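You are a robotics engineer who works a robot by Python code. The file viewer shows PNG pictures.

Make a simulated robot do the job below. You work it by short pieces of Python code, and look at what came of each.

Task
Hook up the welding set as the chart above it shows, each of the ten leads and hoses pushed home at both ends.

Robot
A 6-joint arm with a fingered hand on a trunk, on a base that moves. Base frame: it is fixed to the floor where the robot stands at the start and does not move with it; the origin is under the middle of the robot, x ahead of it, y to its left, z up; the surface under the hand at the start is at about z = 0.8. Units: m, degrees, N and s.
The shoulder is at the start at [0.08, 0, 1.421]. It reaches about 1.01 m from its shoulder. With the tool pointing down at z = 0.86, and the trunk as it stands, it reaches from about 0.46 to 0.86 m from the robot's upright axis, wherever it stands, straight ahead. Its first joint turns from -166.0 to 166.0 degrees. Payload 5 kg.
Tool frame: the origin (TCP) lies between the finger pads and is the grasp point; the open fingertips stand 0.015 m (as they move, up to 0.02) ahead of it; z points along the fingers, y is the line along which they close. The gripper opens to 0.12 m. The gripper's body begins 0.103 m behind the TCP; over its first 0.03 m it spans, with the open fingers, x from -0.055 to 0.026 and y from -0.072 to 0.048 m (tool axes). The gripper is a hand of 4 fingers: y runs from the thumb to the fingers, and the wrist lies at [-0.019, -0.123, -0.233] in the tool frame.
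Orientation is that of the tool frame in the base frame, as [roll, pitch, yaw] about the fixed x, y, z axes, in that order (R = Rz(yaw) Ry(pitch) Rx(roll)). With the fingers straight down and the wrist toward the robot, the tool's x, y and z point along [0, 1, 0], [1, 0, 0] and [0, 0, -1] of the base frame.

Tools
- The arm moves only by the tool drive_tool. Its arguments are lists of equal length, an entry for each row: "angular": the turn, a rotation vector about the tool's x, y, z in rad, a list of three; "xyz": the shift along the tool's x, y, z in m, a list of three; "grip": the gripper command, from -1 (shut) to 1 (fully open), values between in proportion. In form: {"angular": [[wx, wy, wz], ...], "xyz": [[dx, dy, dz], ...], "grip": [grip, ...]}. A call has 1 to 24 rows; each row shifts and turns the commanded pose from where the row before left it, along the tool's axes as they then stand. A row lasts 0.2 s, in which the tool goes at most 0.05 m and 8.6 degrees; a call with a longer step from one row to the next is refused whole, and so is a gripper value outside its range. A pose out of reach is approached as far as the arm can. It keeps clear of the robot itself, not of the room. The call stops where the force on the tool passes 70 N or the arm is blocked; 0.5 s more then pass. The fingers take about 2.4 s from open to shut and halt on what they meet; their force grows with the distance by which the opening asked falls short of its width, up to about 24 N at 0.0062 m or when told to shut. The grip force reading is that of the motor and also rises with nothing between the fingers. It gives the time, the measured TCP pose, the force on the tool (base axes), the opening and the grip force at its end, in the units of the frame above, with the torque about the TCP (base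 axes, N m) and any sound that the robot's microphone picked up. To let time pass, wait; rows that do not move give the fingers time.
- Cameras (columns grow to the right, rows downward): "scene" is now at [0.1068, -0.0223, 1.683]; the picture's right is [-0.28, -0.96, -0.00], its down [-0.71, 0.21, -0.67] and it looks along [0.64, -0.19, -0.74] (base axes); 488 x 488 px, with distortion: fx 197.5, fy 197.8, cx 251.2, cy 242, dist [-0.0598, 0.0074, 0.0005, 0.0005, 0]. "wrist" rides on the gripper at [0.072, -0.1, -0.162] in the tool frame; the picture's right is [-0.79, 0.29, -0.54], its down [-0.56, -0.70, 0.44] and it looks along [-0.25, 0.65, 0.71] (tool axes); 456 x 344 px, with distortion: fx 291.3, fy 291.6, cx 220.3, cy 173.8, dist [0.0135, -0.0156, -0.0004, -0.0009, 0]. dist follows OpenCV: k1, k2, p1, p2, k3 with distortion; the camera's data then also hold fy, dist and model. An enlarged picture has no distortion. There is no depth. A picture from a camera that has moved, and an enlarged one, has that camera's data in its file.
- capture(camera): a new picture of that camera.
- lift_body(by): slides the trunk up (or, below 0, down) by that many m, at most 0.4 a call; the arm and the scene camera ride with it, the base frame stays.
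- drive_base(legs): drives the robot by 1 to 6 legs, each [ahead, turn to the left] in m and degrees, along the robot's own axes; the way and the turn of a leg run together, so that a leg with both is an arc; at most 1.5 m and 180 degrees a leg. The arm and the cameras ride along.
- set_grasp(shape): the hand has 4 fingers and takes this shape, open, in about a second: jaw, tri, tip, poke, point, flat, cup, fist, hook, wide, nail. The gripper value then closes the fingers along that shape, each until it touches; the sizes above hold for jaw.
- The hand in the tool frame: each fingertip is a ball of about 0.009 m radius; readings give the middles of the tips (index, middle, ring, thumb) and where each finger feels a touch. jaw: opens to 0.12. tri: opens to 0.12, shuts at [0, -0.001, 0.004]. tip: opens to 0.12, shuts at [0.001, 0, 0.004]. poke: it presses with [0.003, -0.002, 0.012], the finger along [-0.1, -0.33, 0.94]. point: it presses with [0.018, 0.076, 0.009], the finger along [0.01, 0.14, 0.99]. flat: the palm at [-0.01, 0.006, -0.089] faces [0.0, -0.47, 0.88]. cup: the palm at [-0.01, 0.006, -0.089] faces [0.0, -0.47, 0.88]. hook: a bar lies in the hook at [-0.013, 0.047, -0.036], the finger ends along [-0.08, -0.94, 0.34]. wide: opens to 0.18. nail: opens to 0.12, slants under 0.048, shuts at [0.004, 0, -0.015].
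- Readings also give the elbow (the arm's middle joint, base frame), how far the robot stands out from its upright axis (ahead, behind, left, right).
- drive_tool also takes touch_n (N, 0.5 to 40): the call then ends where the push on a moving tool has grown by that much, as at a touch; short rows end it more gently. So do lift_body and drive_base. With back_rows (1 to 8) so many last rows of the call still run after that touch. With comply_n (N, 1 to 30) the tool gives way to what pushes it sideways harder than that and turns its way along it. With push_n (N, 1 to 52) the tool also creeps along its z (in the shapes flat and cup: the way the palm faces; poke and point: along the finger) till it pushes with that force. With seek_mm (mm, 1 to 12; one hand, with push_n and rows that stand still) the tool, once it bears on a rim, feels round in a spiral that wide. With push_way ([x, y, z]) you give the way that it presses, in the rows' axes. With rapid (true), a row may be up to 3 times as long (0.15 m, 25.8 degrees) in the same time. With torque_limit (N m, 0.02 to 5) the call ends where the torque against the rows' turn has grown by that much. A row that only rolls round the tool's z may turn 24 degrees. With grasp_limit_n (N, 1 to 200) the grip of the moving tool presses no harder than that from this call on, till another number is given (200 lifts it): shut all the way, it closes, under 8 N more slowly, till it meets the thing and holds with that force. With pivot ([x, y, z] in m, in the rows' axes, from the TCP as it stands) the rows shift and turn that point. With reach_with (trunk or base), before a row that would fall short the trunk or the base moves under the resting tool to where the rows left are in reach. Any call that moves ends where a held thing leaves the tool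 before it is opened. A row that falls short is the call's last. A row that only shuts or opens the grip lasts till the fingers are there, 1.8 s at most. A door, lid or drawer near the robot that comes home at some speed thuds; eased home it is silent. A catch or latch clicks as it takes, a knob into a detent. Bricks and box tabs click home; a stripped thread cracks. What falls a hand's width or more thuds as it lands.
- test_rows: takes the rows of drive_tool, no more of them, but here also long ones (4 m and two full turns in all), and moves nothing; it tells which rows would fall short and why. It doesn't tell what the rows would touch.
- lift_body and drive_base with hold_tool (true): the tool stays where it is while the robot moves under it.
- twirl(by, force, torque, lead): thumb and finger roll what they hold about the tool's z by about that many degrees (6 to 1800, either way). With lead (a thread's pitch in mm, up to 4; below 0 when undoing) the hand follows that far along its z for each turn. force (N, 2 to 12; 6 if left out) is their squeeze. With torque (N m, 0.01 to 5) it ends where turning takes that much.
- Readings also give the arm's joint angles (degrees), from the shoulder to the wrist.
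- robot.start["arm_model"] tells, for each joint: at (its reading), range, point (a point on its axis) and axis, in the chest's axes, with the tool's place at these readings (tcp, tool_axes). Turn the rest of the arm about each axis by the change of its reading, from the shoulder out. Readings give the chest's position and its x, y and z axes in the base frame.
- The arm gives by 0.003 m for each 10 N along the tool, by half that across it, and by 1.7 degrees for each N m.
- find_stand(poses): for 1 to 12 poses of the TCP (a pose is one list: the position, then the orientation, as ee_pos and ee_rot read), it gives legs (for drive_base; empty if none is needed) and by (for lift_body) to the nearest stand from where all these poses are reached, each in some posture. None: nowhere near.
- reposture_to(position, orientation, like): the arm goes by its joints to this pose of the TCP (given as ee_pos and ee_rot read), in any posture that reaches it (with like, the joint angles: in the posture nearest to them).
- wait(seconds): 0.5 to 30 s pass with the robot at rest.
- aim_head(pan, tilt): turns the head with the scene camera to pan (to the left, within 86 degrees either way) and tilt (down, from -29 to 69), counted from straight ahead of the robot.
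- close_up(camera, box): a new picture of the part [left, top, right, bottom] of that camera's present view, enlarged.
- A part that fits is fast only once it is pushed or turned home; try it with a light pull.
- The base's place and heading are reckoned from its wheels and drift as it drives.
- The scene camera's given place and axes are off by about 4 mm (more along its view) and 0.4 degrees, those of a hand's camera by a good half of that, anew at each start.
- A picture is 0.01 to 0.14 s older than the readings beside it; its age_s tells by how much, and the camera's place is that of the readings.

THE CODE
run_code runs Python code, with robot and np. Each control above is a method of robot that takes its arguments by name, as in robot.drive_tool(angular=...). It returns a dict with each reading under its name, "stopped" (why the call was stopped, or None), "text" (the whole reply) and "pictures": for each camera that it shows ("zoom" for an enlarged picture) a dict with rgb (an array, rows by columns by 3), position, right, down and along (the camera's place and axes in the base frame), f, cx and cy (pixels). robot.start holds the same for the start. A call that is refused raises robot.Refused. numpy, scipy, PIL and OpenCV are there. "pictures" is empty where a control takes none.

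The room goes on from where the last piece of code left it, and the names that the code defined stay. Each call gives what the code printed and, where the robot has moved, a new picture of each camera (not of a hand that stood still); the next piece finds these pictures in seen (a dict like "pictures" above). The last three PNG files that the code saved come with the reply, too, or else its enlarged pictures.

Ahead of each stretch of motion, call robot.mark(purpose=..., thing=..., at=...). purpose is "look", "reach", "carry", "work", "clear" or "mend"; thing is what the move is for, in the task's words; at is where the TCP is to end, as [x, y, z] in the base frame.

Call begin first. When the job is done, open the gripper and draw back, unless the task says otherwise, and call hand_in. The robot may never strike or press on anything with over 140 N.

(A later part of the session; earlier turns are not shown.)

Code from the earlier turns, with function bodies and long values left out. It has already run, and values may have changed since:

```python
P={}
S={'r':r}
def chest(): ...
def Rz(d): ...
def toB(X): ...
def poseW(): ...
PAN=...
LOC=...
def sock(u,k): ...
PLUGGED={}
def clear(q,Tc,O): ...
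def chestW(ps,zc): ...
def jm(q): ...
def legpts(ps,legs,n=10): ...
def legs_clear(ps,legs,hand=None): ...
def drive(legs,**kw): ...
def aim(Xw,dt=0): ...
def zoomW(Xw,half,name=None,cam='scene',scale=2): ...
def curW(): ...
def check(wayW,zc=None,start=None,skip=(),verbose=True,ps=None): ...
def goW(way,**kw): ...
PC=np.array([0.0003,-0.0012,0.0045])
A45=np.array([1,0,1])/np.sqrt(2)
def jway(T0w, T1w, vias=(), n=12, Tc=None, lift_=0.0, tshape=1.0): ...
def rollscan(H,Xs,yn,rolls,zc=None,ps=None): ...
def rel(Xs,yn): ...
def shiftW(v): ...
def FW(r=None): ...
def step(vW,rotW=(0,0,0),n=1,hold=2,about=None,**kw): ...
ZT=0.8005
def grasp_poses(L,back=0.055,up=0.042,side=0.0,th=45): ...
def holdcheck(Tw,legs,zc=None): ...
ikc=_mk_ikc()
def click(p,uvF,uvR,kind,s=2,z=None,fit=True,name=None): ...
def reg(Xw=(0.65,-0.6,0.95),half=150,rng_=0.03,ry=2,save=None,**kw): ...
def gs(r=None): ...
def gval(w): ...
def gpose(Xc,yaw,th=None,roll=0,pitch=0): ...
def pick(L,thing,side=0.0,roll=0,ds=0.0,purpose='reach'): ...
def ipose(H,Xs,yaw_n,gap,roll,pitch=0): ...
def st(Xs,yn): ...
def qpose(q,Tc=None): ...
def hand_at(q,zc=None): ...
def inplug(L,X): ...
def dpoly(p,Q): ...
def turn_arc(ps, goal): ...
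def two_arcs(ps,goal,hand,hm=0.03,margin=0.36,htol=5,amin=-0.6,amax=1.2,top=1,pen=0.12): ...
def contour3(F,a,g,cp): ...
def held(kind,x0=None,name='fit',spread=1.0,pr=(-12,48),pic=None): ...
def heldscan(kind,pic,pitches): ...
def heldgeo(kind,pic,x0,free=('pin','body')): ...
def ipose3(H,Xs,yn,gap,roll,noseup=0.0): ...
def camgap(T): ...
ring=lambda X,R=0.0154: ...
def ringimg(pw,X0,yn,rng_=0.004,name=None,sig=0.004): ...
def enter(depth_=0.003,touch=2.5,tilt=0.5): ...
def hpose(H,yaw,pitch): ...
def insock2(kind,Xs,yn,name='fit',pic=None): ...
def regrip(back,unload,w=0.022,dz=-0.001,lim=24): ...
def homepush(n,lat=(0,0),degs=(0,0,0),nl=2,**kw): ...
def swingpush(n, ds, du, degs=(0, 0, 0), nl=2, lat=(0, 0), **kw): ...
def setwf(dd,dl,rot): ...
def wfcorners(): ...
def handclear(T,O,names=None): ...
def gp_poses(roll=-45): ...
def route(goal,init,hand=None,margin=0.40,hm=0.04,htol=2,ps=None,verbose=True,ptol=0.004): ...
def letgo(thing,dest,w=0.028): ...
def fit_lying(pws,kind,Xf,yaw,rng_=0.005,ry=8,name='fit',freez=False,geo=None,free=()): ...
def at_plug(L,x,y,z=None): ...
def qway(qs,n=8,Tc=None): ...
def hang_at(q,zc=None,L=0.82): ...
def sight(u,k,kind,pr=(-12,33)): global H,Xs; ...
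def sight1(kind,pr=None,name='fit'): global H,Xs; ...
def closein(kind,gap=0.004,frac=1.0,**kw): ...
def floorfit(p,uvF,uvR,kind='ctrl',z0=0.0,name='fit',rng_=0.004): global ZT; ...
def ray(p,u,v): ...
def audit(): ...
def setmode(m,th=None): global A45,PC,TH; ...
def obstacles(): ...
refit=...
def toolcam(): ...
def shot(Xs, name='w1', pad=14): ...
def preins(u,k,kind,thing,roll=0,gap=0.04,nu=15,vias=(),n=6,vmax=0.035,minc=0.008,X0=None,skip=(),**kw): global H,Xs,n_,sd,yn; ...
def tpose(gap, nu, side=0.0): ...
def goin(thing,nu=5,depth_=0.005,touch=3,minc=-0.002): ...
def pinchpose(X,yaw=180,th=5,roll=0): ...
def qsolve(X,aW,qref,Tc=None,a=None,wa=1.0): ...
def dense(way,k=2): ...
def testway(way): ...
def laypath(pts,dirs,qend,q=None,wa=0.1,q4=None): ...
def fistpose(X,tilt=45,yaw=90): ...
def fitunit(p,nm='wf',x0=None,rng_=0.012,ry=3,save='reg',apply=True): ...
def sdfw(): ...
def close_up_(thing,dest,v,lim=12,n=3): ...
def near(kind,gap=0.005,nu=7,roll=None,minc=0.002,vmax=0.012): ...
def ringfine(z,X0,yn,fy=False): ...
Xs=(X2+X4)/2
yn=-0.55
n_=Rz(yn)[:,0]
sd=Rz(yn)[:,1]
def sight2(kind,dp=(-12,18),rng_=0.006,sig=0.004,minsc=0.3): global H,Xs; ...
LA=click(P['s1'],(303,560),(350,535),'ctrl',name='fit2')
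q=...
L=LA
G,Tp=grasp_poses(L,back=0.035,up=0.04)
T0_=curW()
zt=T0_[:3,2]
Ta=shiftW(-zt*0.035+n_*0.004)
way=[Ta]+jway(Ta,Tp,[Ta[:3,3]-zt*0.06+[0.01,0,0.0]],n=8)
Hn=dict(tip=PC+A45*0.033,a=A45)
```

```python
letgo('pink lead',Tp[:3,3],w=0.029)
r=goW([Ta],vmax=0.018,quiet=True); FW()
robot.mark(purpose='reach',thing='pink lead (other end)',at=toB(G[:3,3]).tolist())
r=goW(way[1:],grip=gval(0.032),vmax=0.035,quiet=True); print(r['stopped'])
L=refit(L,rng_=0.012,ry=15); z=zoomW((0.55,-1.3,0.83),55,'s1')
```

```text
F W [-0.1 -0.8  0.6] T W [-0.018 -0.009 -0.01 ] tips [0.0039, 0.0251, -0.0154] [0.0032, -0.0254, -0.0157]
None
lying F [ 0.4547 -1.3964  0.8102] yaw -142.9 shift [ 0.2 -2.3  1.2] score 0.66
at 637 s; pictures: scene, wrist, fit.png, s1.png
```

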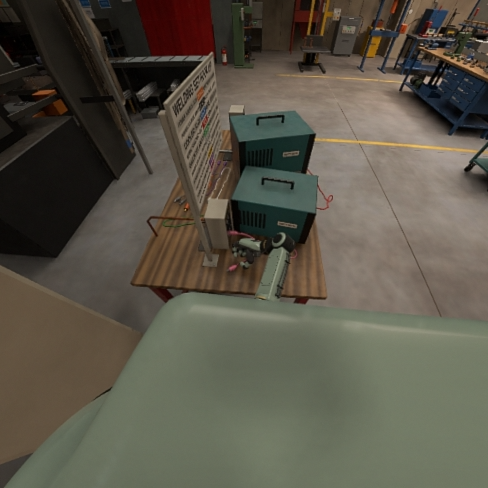

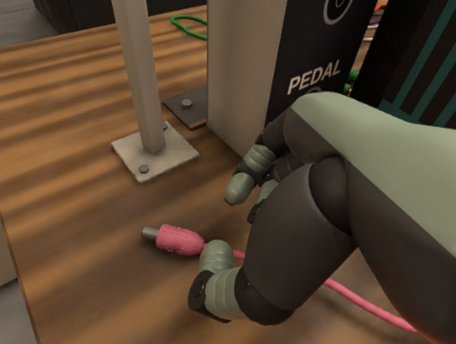

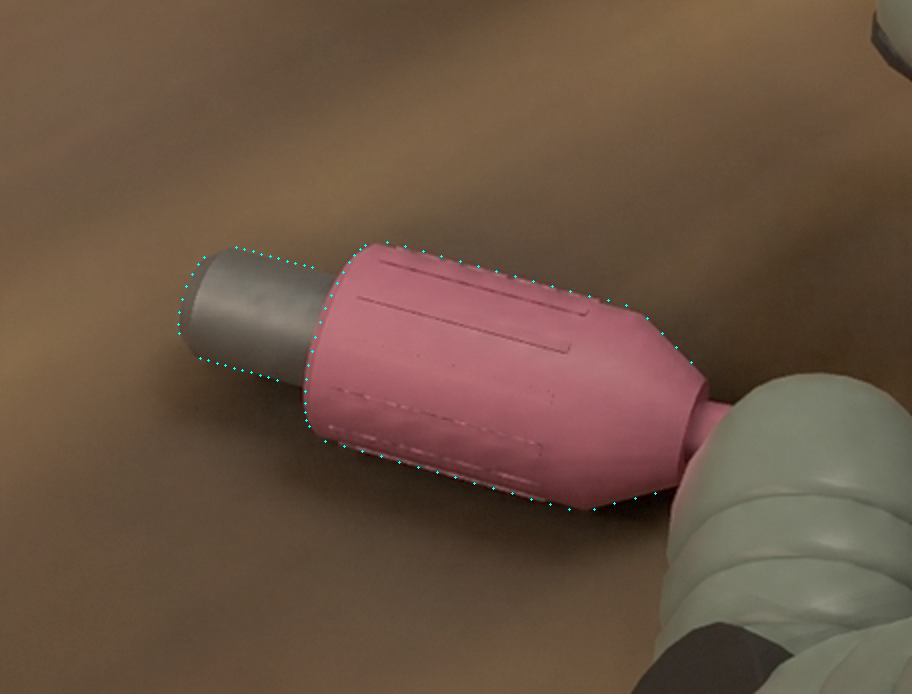

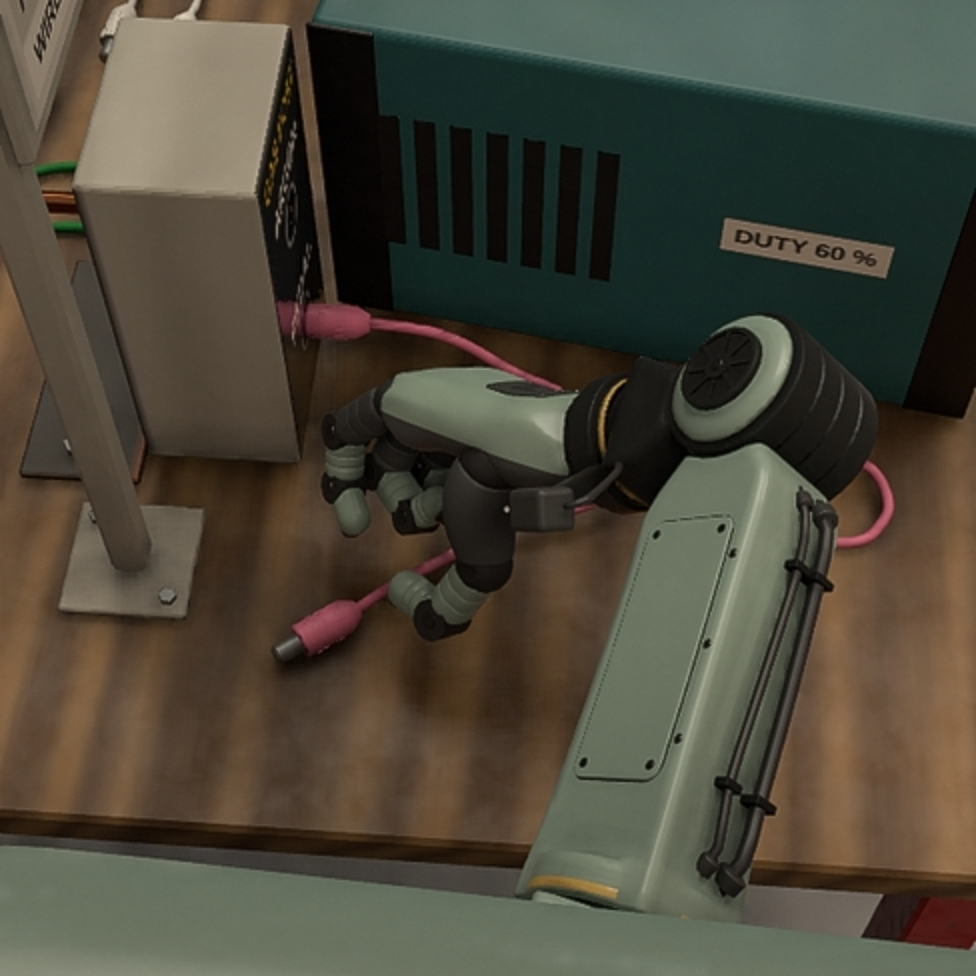

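```python
G=pick(L,'pink lead (other end)',ds=0.001); H=held('ctrl',pr=(-5,30),spread=1.5)
poses=[ipose3(Hn,sock('wf','REMOTE'),PAN['wf']['yaw'],g,-35,nu) for g,nu in ((0.03,14),(-0.015,0))]
ps=poseW()
for back in (0.15,0.2,0.25,0.3,0.35):
    p2=legpts(ps,[[-back,0]],1)[-1]; Tc=chestW(p2,S['r']['chest position'][2]); print(back,p2.round(2),[None if (q:=ikc(np.linalg.inv(Tc)@T)) is None else q.round(0).tolist() for T in poses])
```

```text
down: stopped in row 4: th Pc err mm [1.4 0.8 0.9] touch None [[0.0035, 0.0255, -0.0151], [-0.0108, -0.0041, -0.0544], [-0.0335, -0.0083, -0.0652], [0.0033, -0.0274, -0.0168]]
held [-0.3 -0.3 21.   3.3 11.5] score 0.79 tip [ 0.037   0.0034 -0.0029] next [(0.76, 16), (0.43, 13)]
0.15 [  0.77  -1.9  177.44] [None, [114.0, 34.0, 39.0, 91.0, -42.0, -76.0]]
0.2 [  0.82  -1.9  177.44] [None, [110.0, 29.0, 48.0, 88.0, -38.0, -70.0]]
0.25 [  0.87  -1.9  177.44] [None, [104.0, 26.0, 53.0, 85.0, -33.0, -66.0]]
0.3 [  0.92  -1.91 177.44] [[107.0, 38.0, 23.0, 108.0, -49.0, -87.0], [99.0, 24.0, 56.0, 83.0, -28.0, -62.0]]
0.35 [  0.97  -1.91 177.44] [[102.0, 33.0, 33.0, 107.0, -43.0, -82.0], [94.0, 23.0, 58.0, 81.0, -23.0, -59.0]]
at 640 s; pictures: scene, wrist, fit.png
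```

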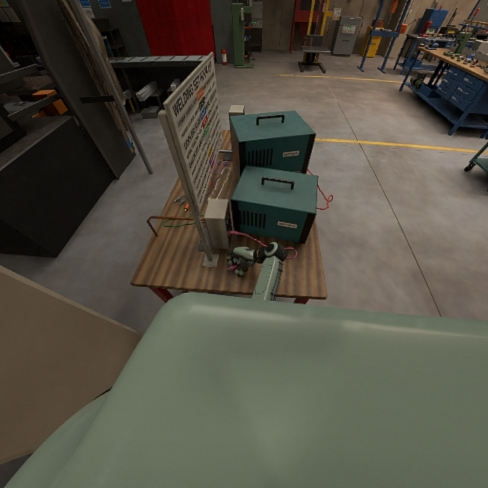

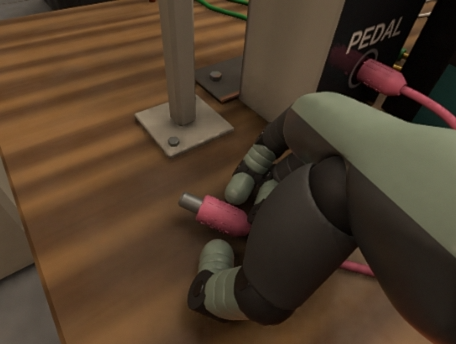

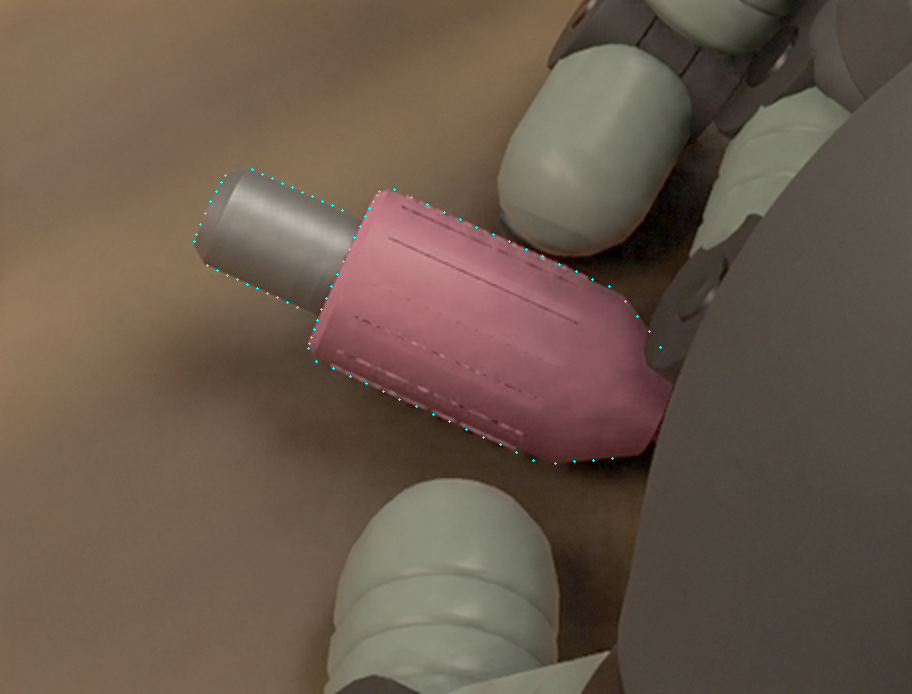

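```python
Xr=sock('wf','REMOTE'); yr=PAN['wf']['yaw']
close_up_('pink lead',Xr,[0.01,0.0,0.06])
H=held('ctrl',x0=H['x'],pr=(0,40),name=None)
ps=poseW(); zc=S['r']['chest position'][2]
poses=[ipose3(H,Xr,yr,g,-35,nu) for g,nu in ((0.02,14),(0.005,7),(-0.015,5))]
for leg in ([-0.40,0],[-0.42,8],[-0.45,12],[-0.5,15],[-0.55,20]):
    p2=legpts(ps,[leg],1)[-1]; Tc=chestW(p2,zc); print(leg,p2.round(2),np.round(legs_clear(ps,[leg]),3),[None if (q:=ikc(np.linalg.inv(Tc)@T)) is None else q.round(0).tolist() for T in poses])
```

```text
None 642.3 Pc [ 0.4722 -1.3839  0.8096] [[0.0046, 0.0135, -0.0138], [-0.0107, -0.0028, -0.0687], [-0.0326, -0.0057, -0.0775], [0.003, -0.0189, -0.0168]] [[0.0052, 0.0071, -0.0154], None, None, [0.0033, -0.0115, -0.0162]]
  F W [-0.5 -0.2  3.6] T W [ 0.004 -0.054 -0.02 ] tips [0.0046, 0.0135, -0.0138] [0.003, -0.0189, -0.0168]
  grip 642.3 0.0125 11.5 [0.0046, 0.0135, -0.0138] [0.003, -0.0189, -0.0168] ([0.0052, 0.0071, -0.0154], [0.0033, -0.0115, -0.0162])
None
  grip 643.9 0.0122 12.3 [0.0046, 0.0135, -0.0138] [0.003, -0.0189, -0.0168] ([0.0033, 0.0079, -0.0147], [0.0024, -0.0115, -0.0159])
held [ 0.5  0.1 21.4 -0.1 11.1] score 0.67 tip [ 0.0369 -0.0014 -0.0023] next [(0.67, 11), (0.67, 11)]
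[-0.4, 0] [  1.02  -1.91 177.44] [0.403 1.   ] [[93.0, 24.0, 54.0, 91.0, -24.0, -67.0], [89.0, 21.0, 61.0, 69.0, -16.0, -48.0], [86.0, 21.0, 61.0, 56.0, -13.0, -37.0]]
[-0.42, 8] [  1.04  -1.88 185.44] [0.401 1.   ] [[99.0, 20.0, 59.0, 86.0, -22.0, -62.0], [95.0, 18.0, 65.0, 60.0, -15.0, -39.0], [92.0, 19.0, 66.0, 44.0, -12.0, -24.0]]
[-0.45, 12] [  1.07  -1.86 189.44] [0.394 1.   ] [[100.0, 18.0, 63.0, 83.0, -19.0, -58.0], [96.0, 17.0, 68.0, 50.0, -12.0, -28.0], [93.0, 17.0, 68.0, 28.0, -10.0, -8.0]]
[-0.5, 15] [  1.12  -1.85 192.44] [0.391 1.   ] [[97.0, 17.0, 65.0, 78.0, -13.0, -51.0], [93.0, 16.0, 69.0, 23.0, -9.0, -1.0], [90.0, 17.0, 69.0, -5.0, -9.0, 27.0]]
[-0.55, 20] [  1.16  -1.82 197.44] [0.385 1.   ] [[96.0, 14.0, 68.0, 62.0, -8.0, -35.0], [92.0, 14.0, 71.0, -15.0, -9.0, 38.0], [89.0, 15.0, 70.0, -34.0, -12.0, 57.0]]
at 644 s; pictures: scene, wrist, 772_zoom.png
```

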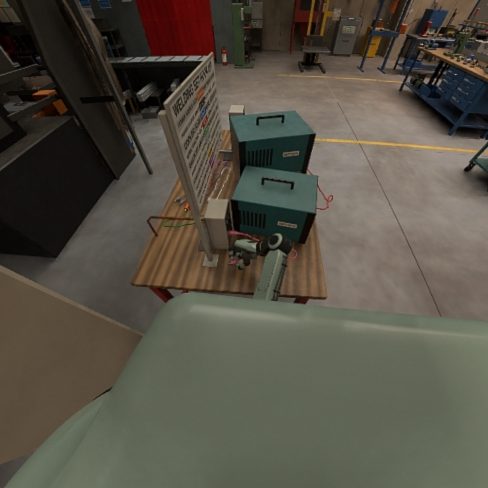

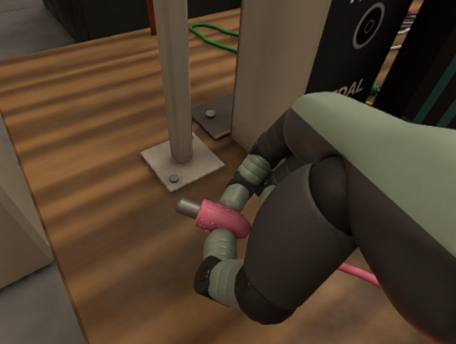

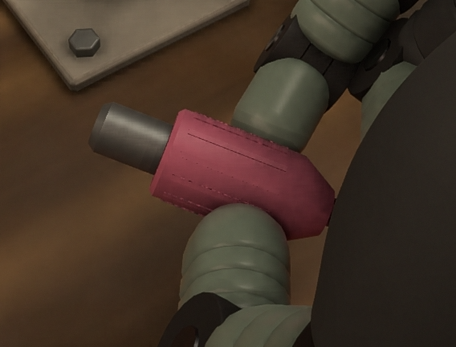

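```python
leg=[-0.44,10]; p2=legpts(ps,[leg],1)[-1]; Tc=chestW(p2,zc)
for roll in (0,-10,-20):
    poses=[ipose3(H,Xr,yr,g,roll,nu) for g,nu in ((0.02,12),(0.005,5),(-0.015,3))]
    print(roll,[None if (q:=ikc(np.linalg.inv(Tc)@T)) is None else q.round(0).tolist() for T in poses])
# the pose that the hand should have after the drive, carried back to this stand
Tend=ipose3(H,np.array([0.93,-1.27,1.02]),yr+12,0.0,-15,20); Tnow=(S['WB']@chest())@np.linalg.inv(Tc)@Tend
print(Tnow[:3,3]); way=jway(curW(),Tnow,[curW()[:3,3]+[0.02,0,0.08]],n=6); check(way)
print(holdcheck(Tnow,[leg]) if False else '')
q=ikc(np.linalg.inv(Tc)@Tend); print(legs_clear(ps,[leg],hand_at(q)))
```

```text
0 [[99.0, 28.0, 65.0, 27.0, -52.0, 10.0], [96.0, 29.0, 67.0, 16.0, -54.0, 15.0], [93.0, 30.0, 66.0, 12.0, -54.0, 18.0]]
-10 [[99.0, 24.0, 68.0, 30.0, -42.0, 3.0], [95.0, 24.0, 70.0, 17.0, -44.0, 12.0], [92.0, 25.0, 70.0, 11.0, -44.0, 16.0]]
-20 [[99.0, 21.0, 68.0, 39.0, -31.0, -9.0], [95.0, 20.0, 72.0, 19.0, -32.0, 6.0], [92.0, 21.0, 71.0, 11.0, -32.0, 13.0]]
[ 0.627  -1.2695  0.9953]
joint margin 20 [102.  17.  87.  48. -95. -30.] clear 0.033 ('wf', 'idxPIP') max step 5 end q [115.  19.  96.  51. -74.  -7.]

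(np.float64(0.39792073545311146), np.float64(0.0117721534420503))
at 644 s; pictures: none, as the robot has not moved
```

```python
Tend=ipose3(H,np.array([0.90,-1.31,1.02]),yr+12,0.0,-12,20); Tnow=(S['WB']@chest())@np.linalg.inv(Tc)@Tend
way=jway(curW(),Tnow,[curW()[:3,3]+[0.02,0,0.08]],n=6); ck=check(way); q=ikc(np.linalg.inv(Tc)@Tend); print(legs_clear(ps,[leg],hand_at(q)))
robot.mark(purpose='carry',thing='pink lead to WIRE FEEDER REMOTE',at=toB(Xr).tolist())
r=goW(way,vmax=0.03,quiet=True); gs()
drive([leg]); gs(); aim((0.75,-1.1,0.9)); reg((0.62,-1.05,0.95),half=110,rng_=0.03,ry=2,save='reg')
H=held('ctrl',x0=H['x'],pr=(0,45),name='fit')
```

```text
joint margin 20 [102.  17.  87.  48. -95. -30.] clear 0.052 ('gp', 'idxPIP') max step 5 end q [113.  14. 105.  48. -77.  -0.]
(np.float64(0.39792073545311146), np.float64(0.04658500269261187))
  grip 646.1 0.0122 12.5 [0.0046, 0.0135, -0.0138] [0.003, -0.0189, -0.0168] ([0.0035, 0.0081, -0.0154], [0.0032, -0.0112, -0.0159])
stopped: None | time_s: 649.1 | ee_pos: [1.0072, -0.7633, 0.9946] | force: [-1.3, 0.4, -0.2] | robot x, y, heading: [0.8787, -1.3348, 161.4]
  W [   1.0529   -1.874  -173.0591]
  grip 649.1 0.0121 12.2 [0.0046, 0.0135, -0.0138] [0.003, -0.0189, -0.0168] ([0.0043, 0.0084, -0.0145], [0.0027, -0.0109, -0.015])
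register [0.0063 0.0038 0.179 ] score 0.737
  at [   1.0592   -1.8701 -172.8802]
held [ 0.1 -0.4 20.5 -1.5 15.8] score 0.74 tip [ 0.0375 -0.0022 -0.0049] next [(0.7, 12), (0.26, 26)]
at 650 s; pictures: scene, wrist, reg.png, fit.png
```

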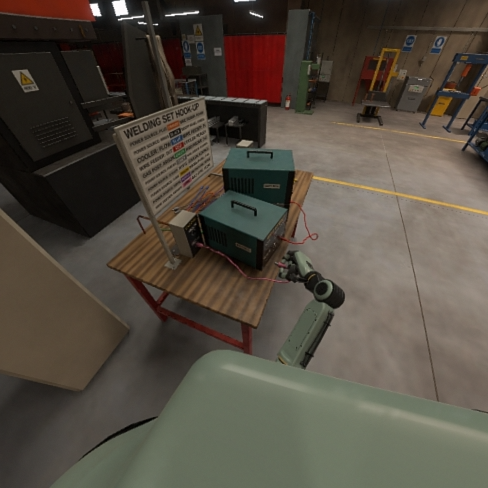

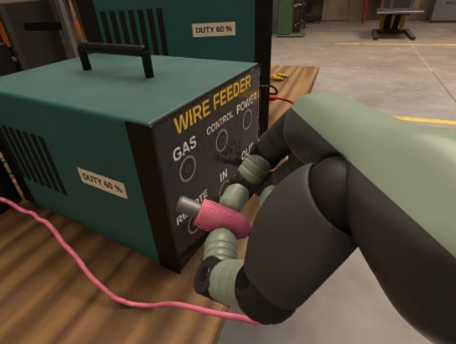

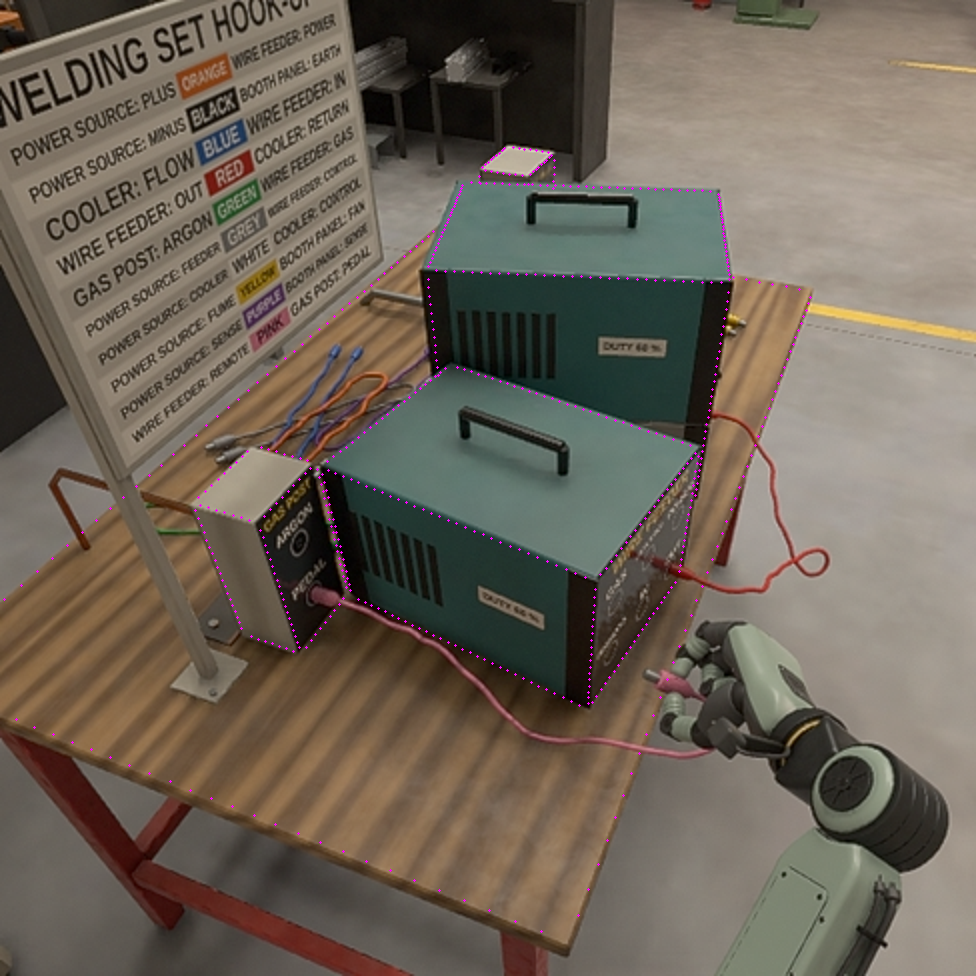

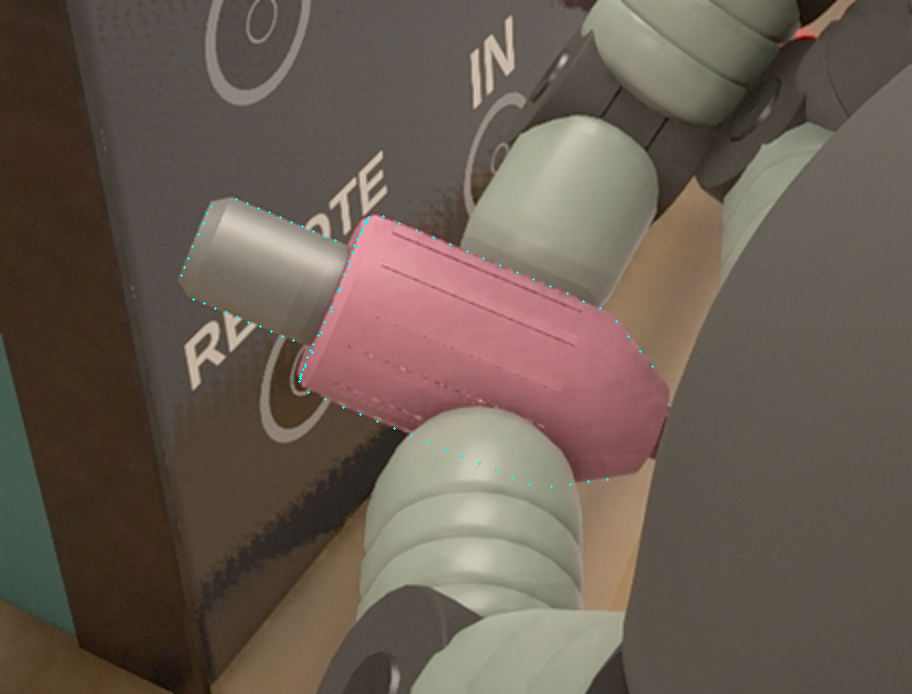

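```python
r=preins('wf','REMOTE','ctrl','pink lead to WIRE FEEDER REMOTE',roll=-10,gap=0.014,nu=11,vias=[curW()[:3,3]+[0.0,0.10,-0.08]],n=8,vmax=0.028)
```

```text
joint margin 32 [112.  15. 103.  47. -75.  -1.] clear 0.042 ('wf', 'idx') max step 4 end q [ 96.  23.  71.  18. -42.  11.]
tip clear 0.014 wf 22 / 23
camgap 0.053
None 652.5
  grip 652.5 0.0121 11.5 [0.0046, 0.0135, -0.0138] [0.003, -0.0189, -0.0168] ([0.0048, 0.0079, -0.0158], [0.0031, -0.0111, -0.0162])
ring [ 0.8321 -1.1677  0.8596] shift (out,side,up) mm [ 3.5 -2.1  1.5] score 0.96
ringfine [ 0.8318 -1.1662  0.8582] shift (out,side,up) [-0.5  1.4 -1.5] yaw -9.8 n 120 rms 0.08
held [ 0.6 -1.5 20.6 -1.8 15.4] score 0.74 tip [ 0.0377 -0.0021 -0.0044] next [(0.68, 13)]
  th_eff 17
tip gap/side/up mm [11.4 -0.7 -0.3] axis side/up deg [-2.1 10.3]
  off model [ 3.  -0.7  0.1]
at 652 s; pictures: scene, wrist, fit.png
```

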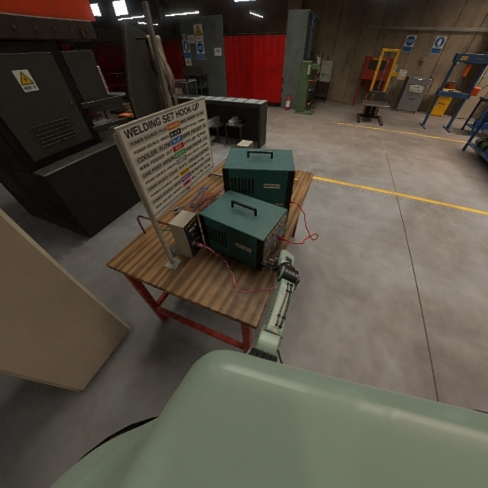

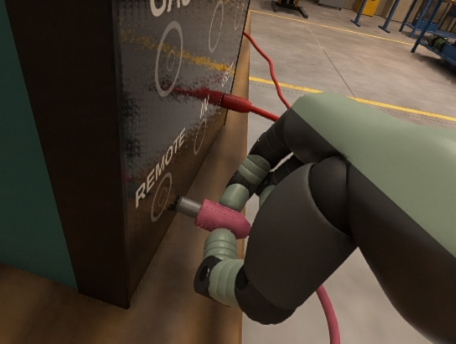

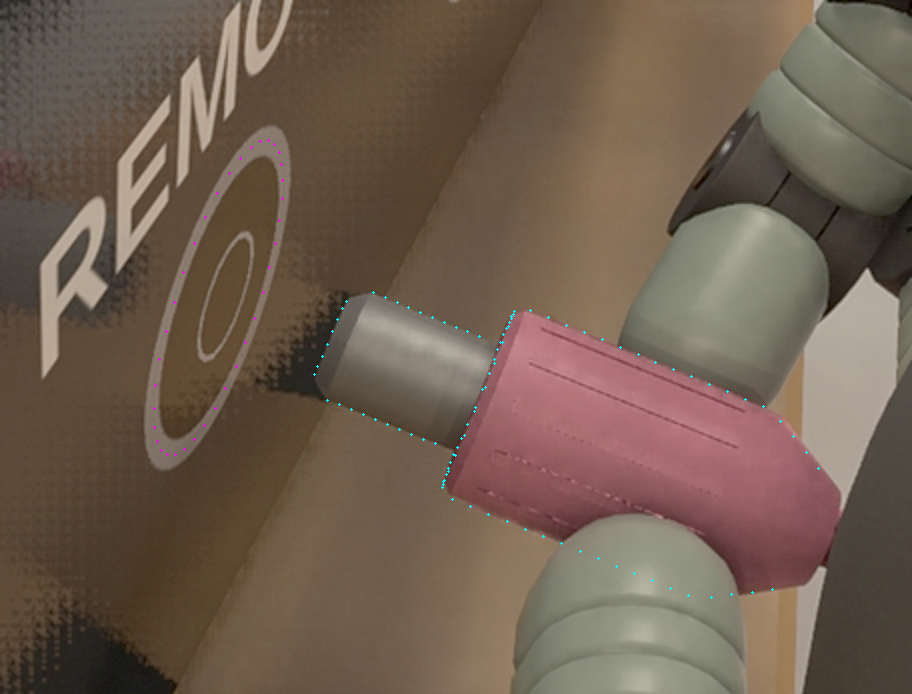

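```python
def setpanel(u,k,X,yaw):
    global yn,n_,sd
    x,z=LOC[u][k]; o=X-Rz(yaw)@np.array([0,x,z]); o[2]=ZT; PAN[u]=dict(o=o,yaw=yaw); yn=yaw; n_=Rz(yn)[:,0]; sd=Rz(yn)[:,1]
    for kk in PLUGGED:
        if kk.startswith(u+' '): PLUGGED[kk]=(sock(u,kk.split()[1]),yaw)
setpanel('wf','REMOTE',Xs,-9.7); print(PAN['wf'])
robot.mark(purpose='work',thing='pink lead into WIRE FEEDER REMOTE',at=toB(ipose(H,Xs,yn,-0.015,-10)[:3,3]).tolist())
t=near('ctrl',0.004,6)
if abs(t[1])<0.003 and abs(t[2])<0.003:
    r=enter(0.005,3); rel(Xs,yn); gs(); x,Xr=insock2('ctrl',Xs,yn,name='fit2')
```

```text
{'o': array([ 0.8461, -1.0822,  0.8005]), 'yaw': -9.7}
joint margin 59 [ 94.  23.  73.   9. -45.  18.] clear 0.033 ('wf', 'idx') max step 0 end q [ 94.  23.  73.   9. -45.  18.]
camgap 0.030
None 653.2
  grip 653.2 0.0121 11.7 [0.0046, 0.0135, -0.0138] [0.003, -0.0189, -0.0168] ([0.0046, 0.0082, -0.0144], [0.003, -0.0109, -0.0163])
ring [ 0.8326 -1.1678  0.8597] shift (out,side,up) mm [ 1.1 -1.4  1.5] score 0.83
ringfine [ 0.8326 -1.1664  0.8583] shift (out,side,up) [-0.3  1.4 -1.4] yaw -9.8 n 119 rms 0.42
held [ 0.7 -1.3 20.6 -1.5 14.8] score 0.75 tip [ 0.0374 -0.0016 -0.0036] next [(0.72, 11)]
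  th_eff 17
tip gap/side/up mm [ 3.9  1.4 -0.3] axis side/up deg [-0.6  5.2]
enter: stopped in row 5: the force on the tool changed by as much a 654.8
  F(out,side,up) [ 0.8 -0.4 -0.2] M [ 0.016  0.009 -0.055] pinch [30.9 -0.4 -2.1] camgap 0.021 heard None
tip gap/side/up mm [-4.9  0.1 -0.1] axis side/up deg [-0.8  5.2]
  grip 654.8 0.0121 12.3 [0.0046, 0.0135, -0.0138] [0.003, -0.0189, -0.0168] ([0.0048, 0.0081, -0.0151], [0.0023, -0.0109, -0.0161])
ring [ 0.831  -1.1656  0.8598] shift (out,side,up) mm [-1.7  0.5  1.4] score 0.62
in socket: gap 13.2 mm, tail side 0.5 up -6.6 deg score 0.56 pinch [32.7 -0.9 -2.3]
at 655 s; pictures: scene, wrist, fit.png, fit2.png
```

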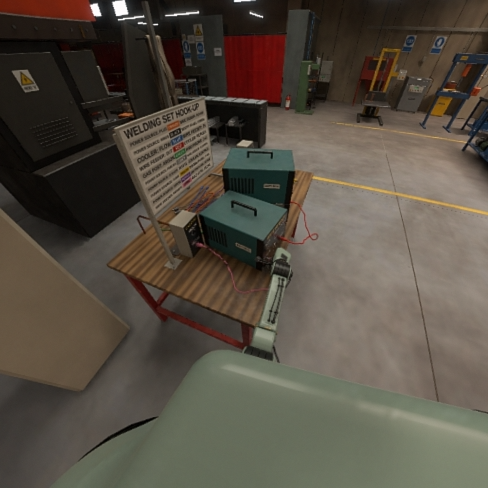

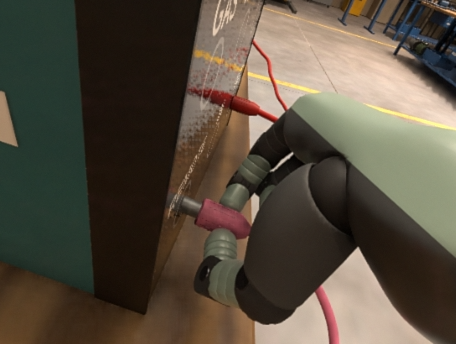

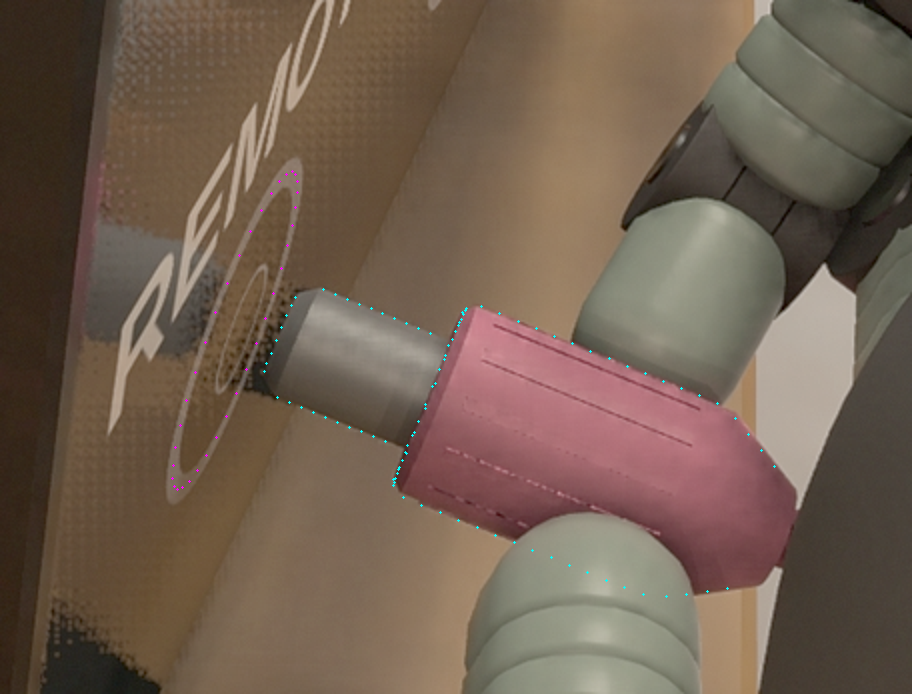

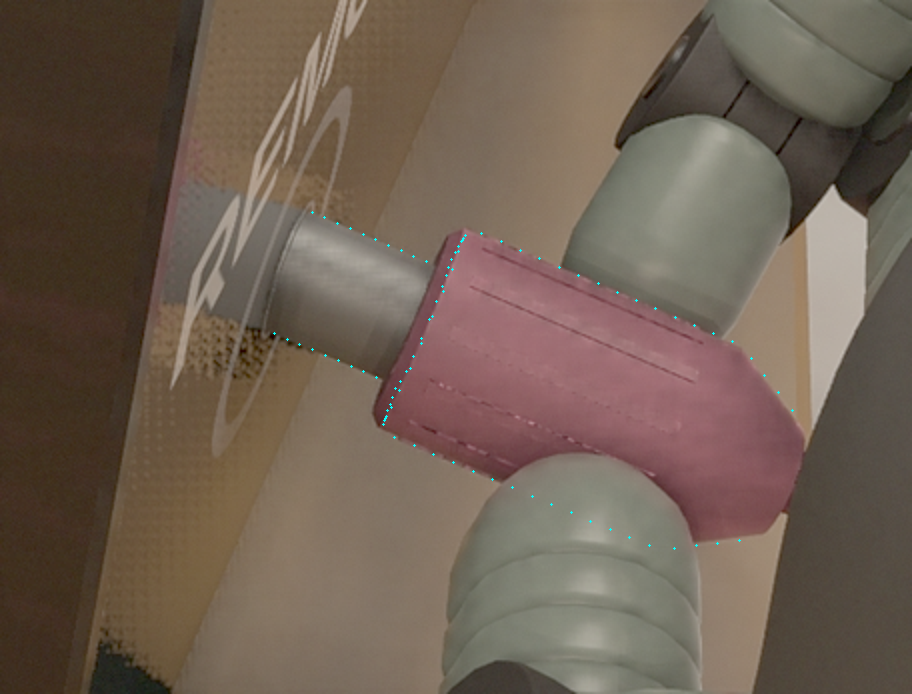

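```python
r=homepush(7,lat=(0.3,2.6),degs=(0,0,3,-3,-3,3),nl=2); gs(); x,Xr=insock2('ctrl',Xs,yn)
```

```text
None 656.6
  F(out,side,up) [ 2.8 -0.2 -0.6] M [-0.013  0.018  0.003] pinch [28.1 -0.4  0.5] camgap 0.017 heard None
  grip 656.6 0.0122 11.9 [0.0046, 0.0135, -0.0138] [0.0032, -0.0176, -0.0173] ([0.0042, 0.0077, -0.0155], [0.0032, -0.0108, -0.0167])
ring [ 0.8332 -1.1662  0.8594] shift (out,side,up) mm [0.6 0.2 1.1] score 0.52
in socket: gap 9.6 mm, tail side 1.0 up -2.1 deg score 0.55 pinch [29.4 -0.2  0.2]
at 657 s; pictures: scene, wrist, fit.png
```

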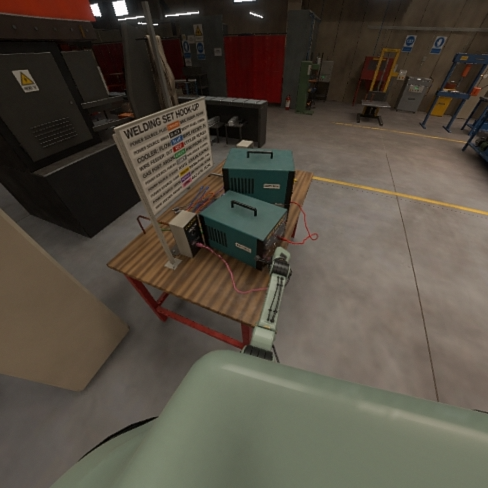

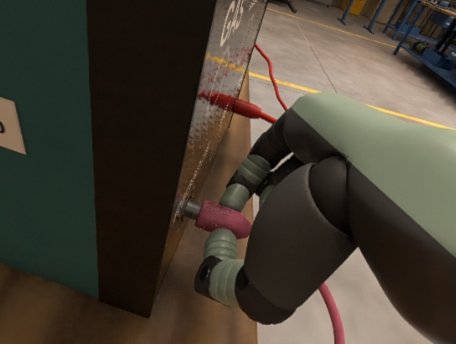

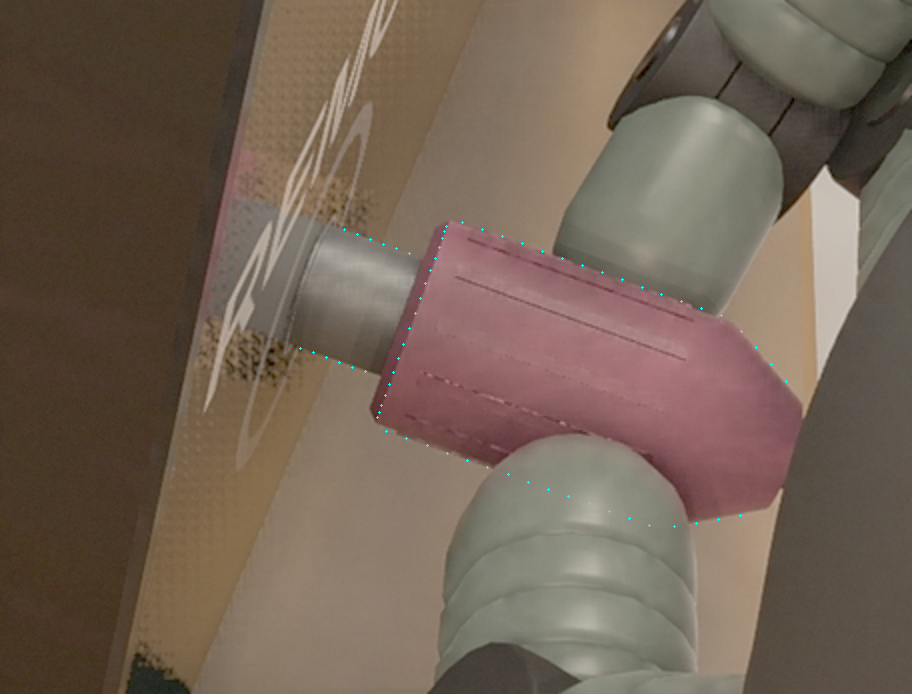

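```python
r=homepush(11,lat=(0,0.7),degs=(0,3,-3,-3,3),nl=2); gs()
r=swingpush(23,0,0,(0,0,4,4,-4,-4,-4,4,0),grasp_limit_n=24); gs(); z=zoomW(Xs+n_*0.015,60,'w1',cam='wrist')
```

```text
None 658.1
  F(out,side,up) [ 8.3 -2.4 -0.8] M [-0.039  0.025 -0.052] pinch [23.8 -1.   0.4] camgap 0.014 heard None
  grip 658.1 0.0125 12.4 [0.0046, 0.0135, -0.0138] [0.0032, -0.0176, -0.0173] ([0.0046, 0.0075, -0.0154], [0.0028, -0.0111, -0.0168])
   None 660.3
  F(out,side,up) [23.6  1.1 -2.1] M [-0.018  0.067 -0.548] pinch [16.4 -0.9  0.4] camgap 0.009 heard None
  grip 660.3 0.0114 24.4 [0.0136, 0.0132, -0.0142] [-0.0002, -0.0172, -0.0179] ([0.0142, 0.0053, -0.0108], [0.0009, -0.0108, -0.0191])
at 660 s; pictures: scene, wrist, w1.png
```

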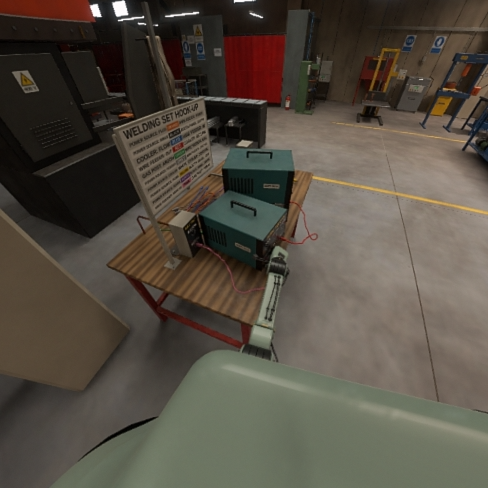

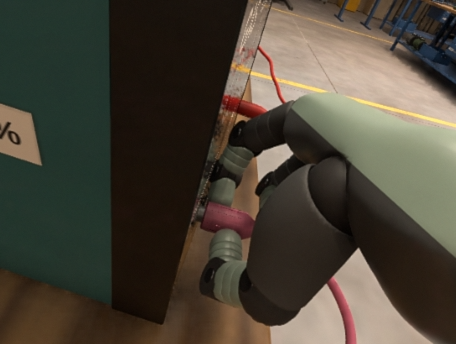

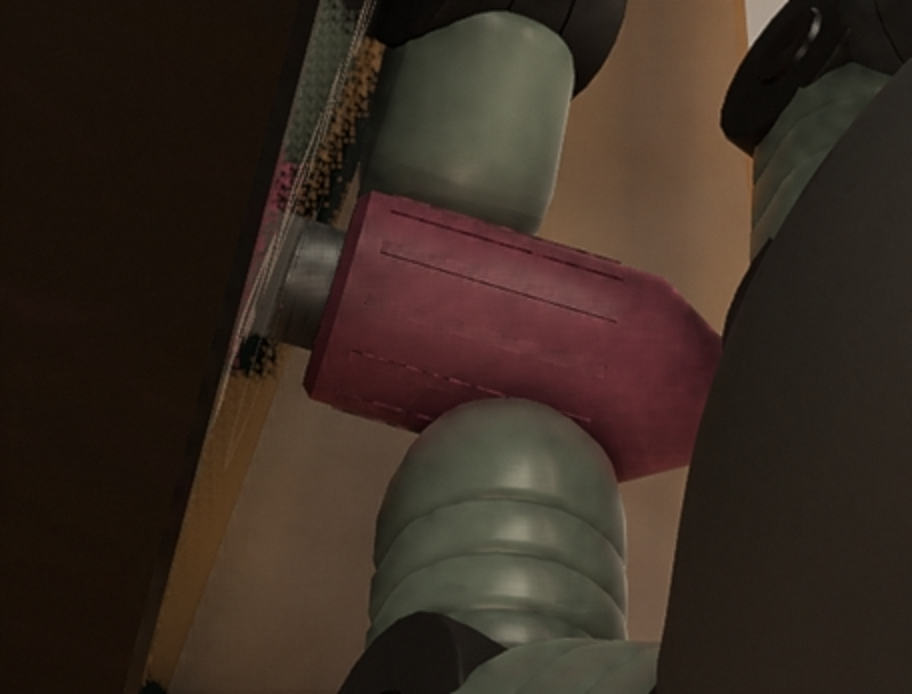

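```python
r=swingpush(21,-8,-1,(0,0,0,4,-4,-4,4,0),nl=3); gs(); z=zoomW(Xs+n_*0.015,60,'w1',cam='wrist')
```

```text
None 662.1
  F(out,side,up) [19.8  1.9 -1.2] M [ 0.062  0.117 -0.329] pinch [11.  -0.3  1.8] camgap -0.014 heard snap
  grip 662.1 0.0097 24.0 [0.0141, 0.0115, -0.0137] [-0.0023, -0.0162, -0.018] ([0.0126, 0.0072, -0.0135], [-0.0002, -0.0089, -0.018])
at 662 s; pictures: scene, wrist, w1.png
```

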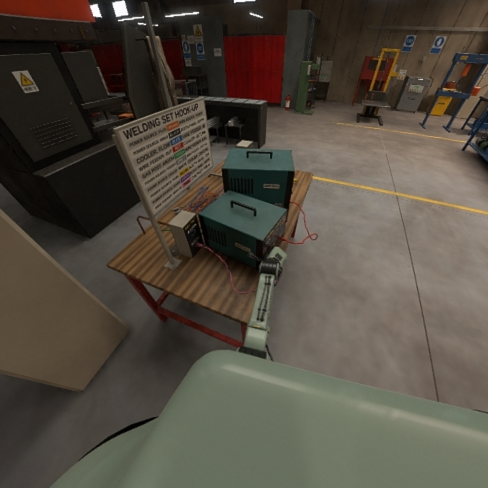

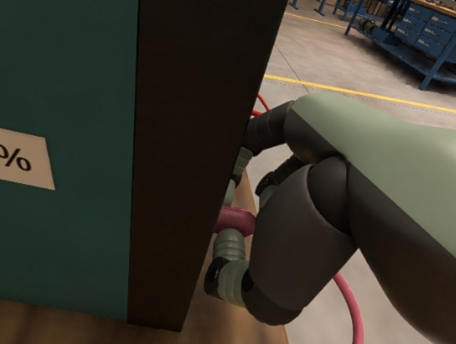

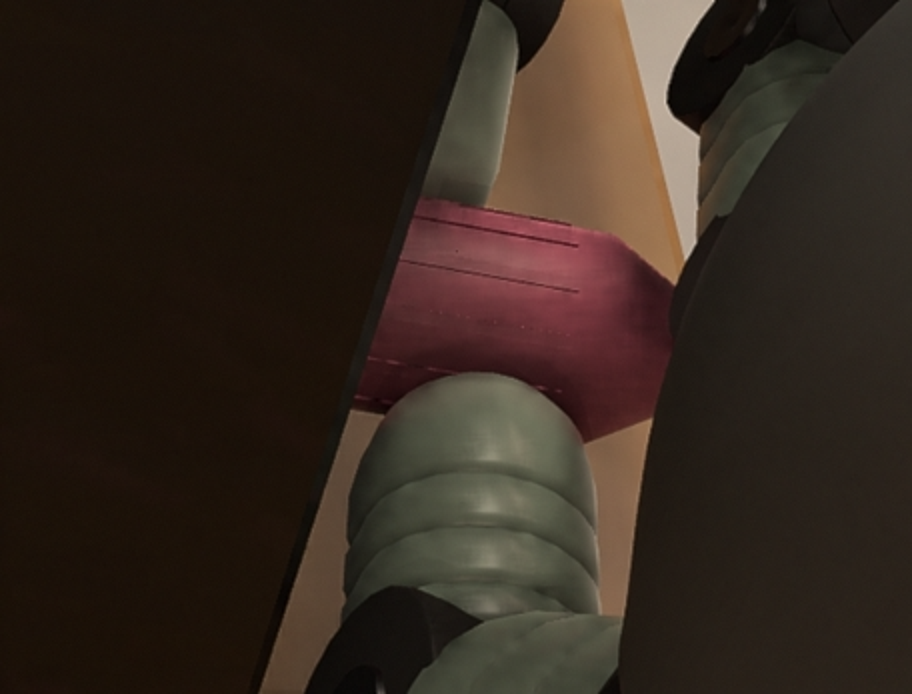

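```python
r=step(n_*0.015,n=2,hold=2); st(Xs,yn); gs(); z=zoomW(Xs+n_*0.015,60,'w1',cam='wrist')
```

```text
None 663.1 TCP W [ 0.8459 -1.1678  0.8441] {}
  F W [-4.6  5.   0.7] T W [-0.023 -0.044 -0.03 ] tips [0.0112, 0.0139, -0.0133] [0.0001, -0.0165, -0.0165]
  F(out,side,up) [-5.3  4.2  0.7] M [0.044 0.019 0.03 ] pinch [13.9 -2.4  1.1] camgap -0.010 heard None
  grip 663.1 0.0084 23.8 [0.0112, 0.0139, -0.0133] [0.0001, -0.0165, -0.0165] ([0.0099, 0.008, -0.0126], [0.0007, -0.0088, -0.0169])
at 663 s; pictures: scene, wrist, w1.png
```

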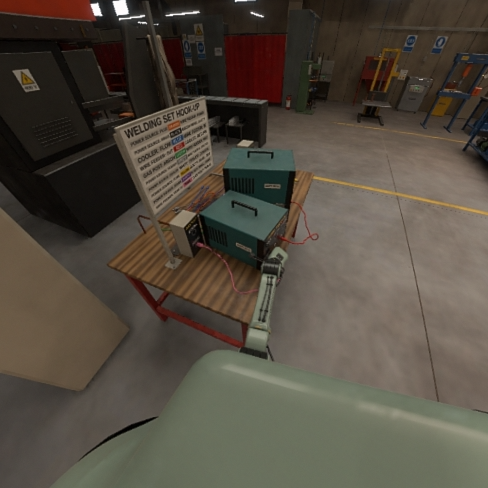

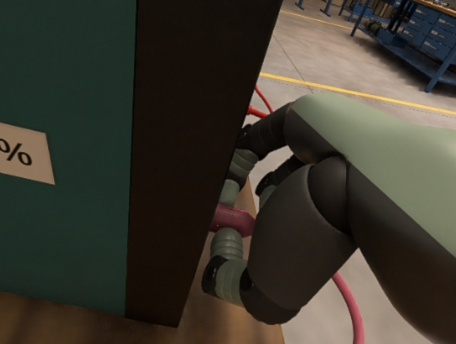

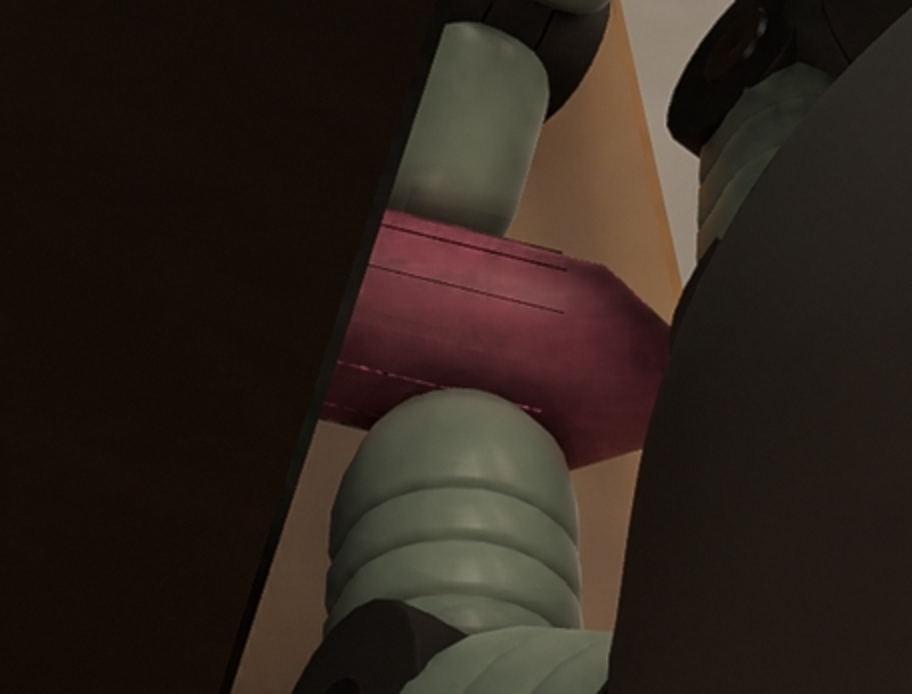

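```python
PLUGGED['wf REMOTE']=(Xs.copy(),yn)
qt=np.array([42,2,122,-20,-82,108.]); T0_=curW(); zt=T0_[:3,2]; Ta=shiftW(-zt*0.035+n_*0.008)
Tb=qpose([75,8,105,0,-62,55]); print(Tb[:3,3],qpose(qt)[:3,3])
letgo('pink lead',Tb[:3,3],w=0.029)
r=goW([Ta],vmax=0.018,quiet=True); FW()
way=jway(curW(),Tb,[Ta[:3,3]-zt*0.06+n_*0.03],n=6); ck=check(way)
if ck and ck[1]>0.01: r=goW(way,quiet=True)
z=zoomW((0.68,-1.17,0.88),55,'s1')
```

```text
[ 0.7012 -1.3263  0.9149] [ 0.5566 -1.5238  0.9689]
  F W [0.9 0.1 0.6] T W [ 0.026 -0.032  0.   ] tips [0.0026, 0.0248, -0.0143] [0.0023, -0.0253, -0.0162]
joint margin 30 [ 75.   8. 105.  -0. -62.  55.] clear -0.001 ('wf', 'idx') max step 4 end q [ 75.   8. 105.  -0. -62.  55.]
at 667 s; pictures: scene, wrist, s1.png
```

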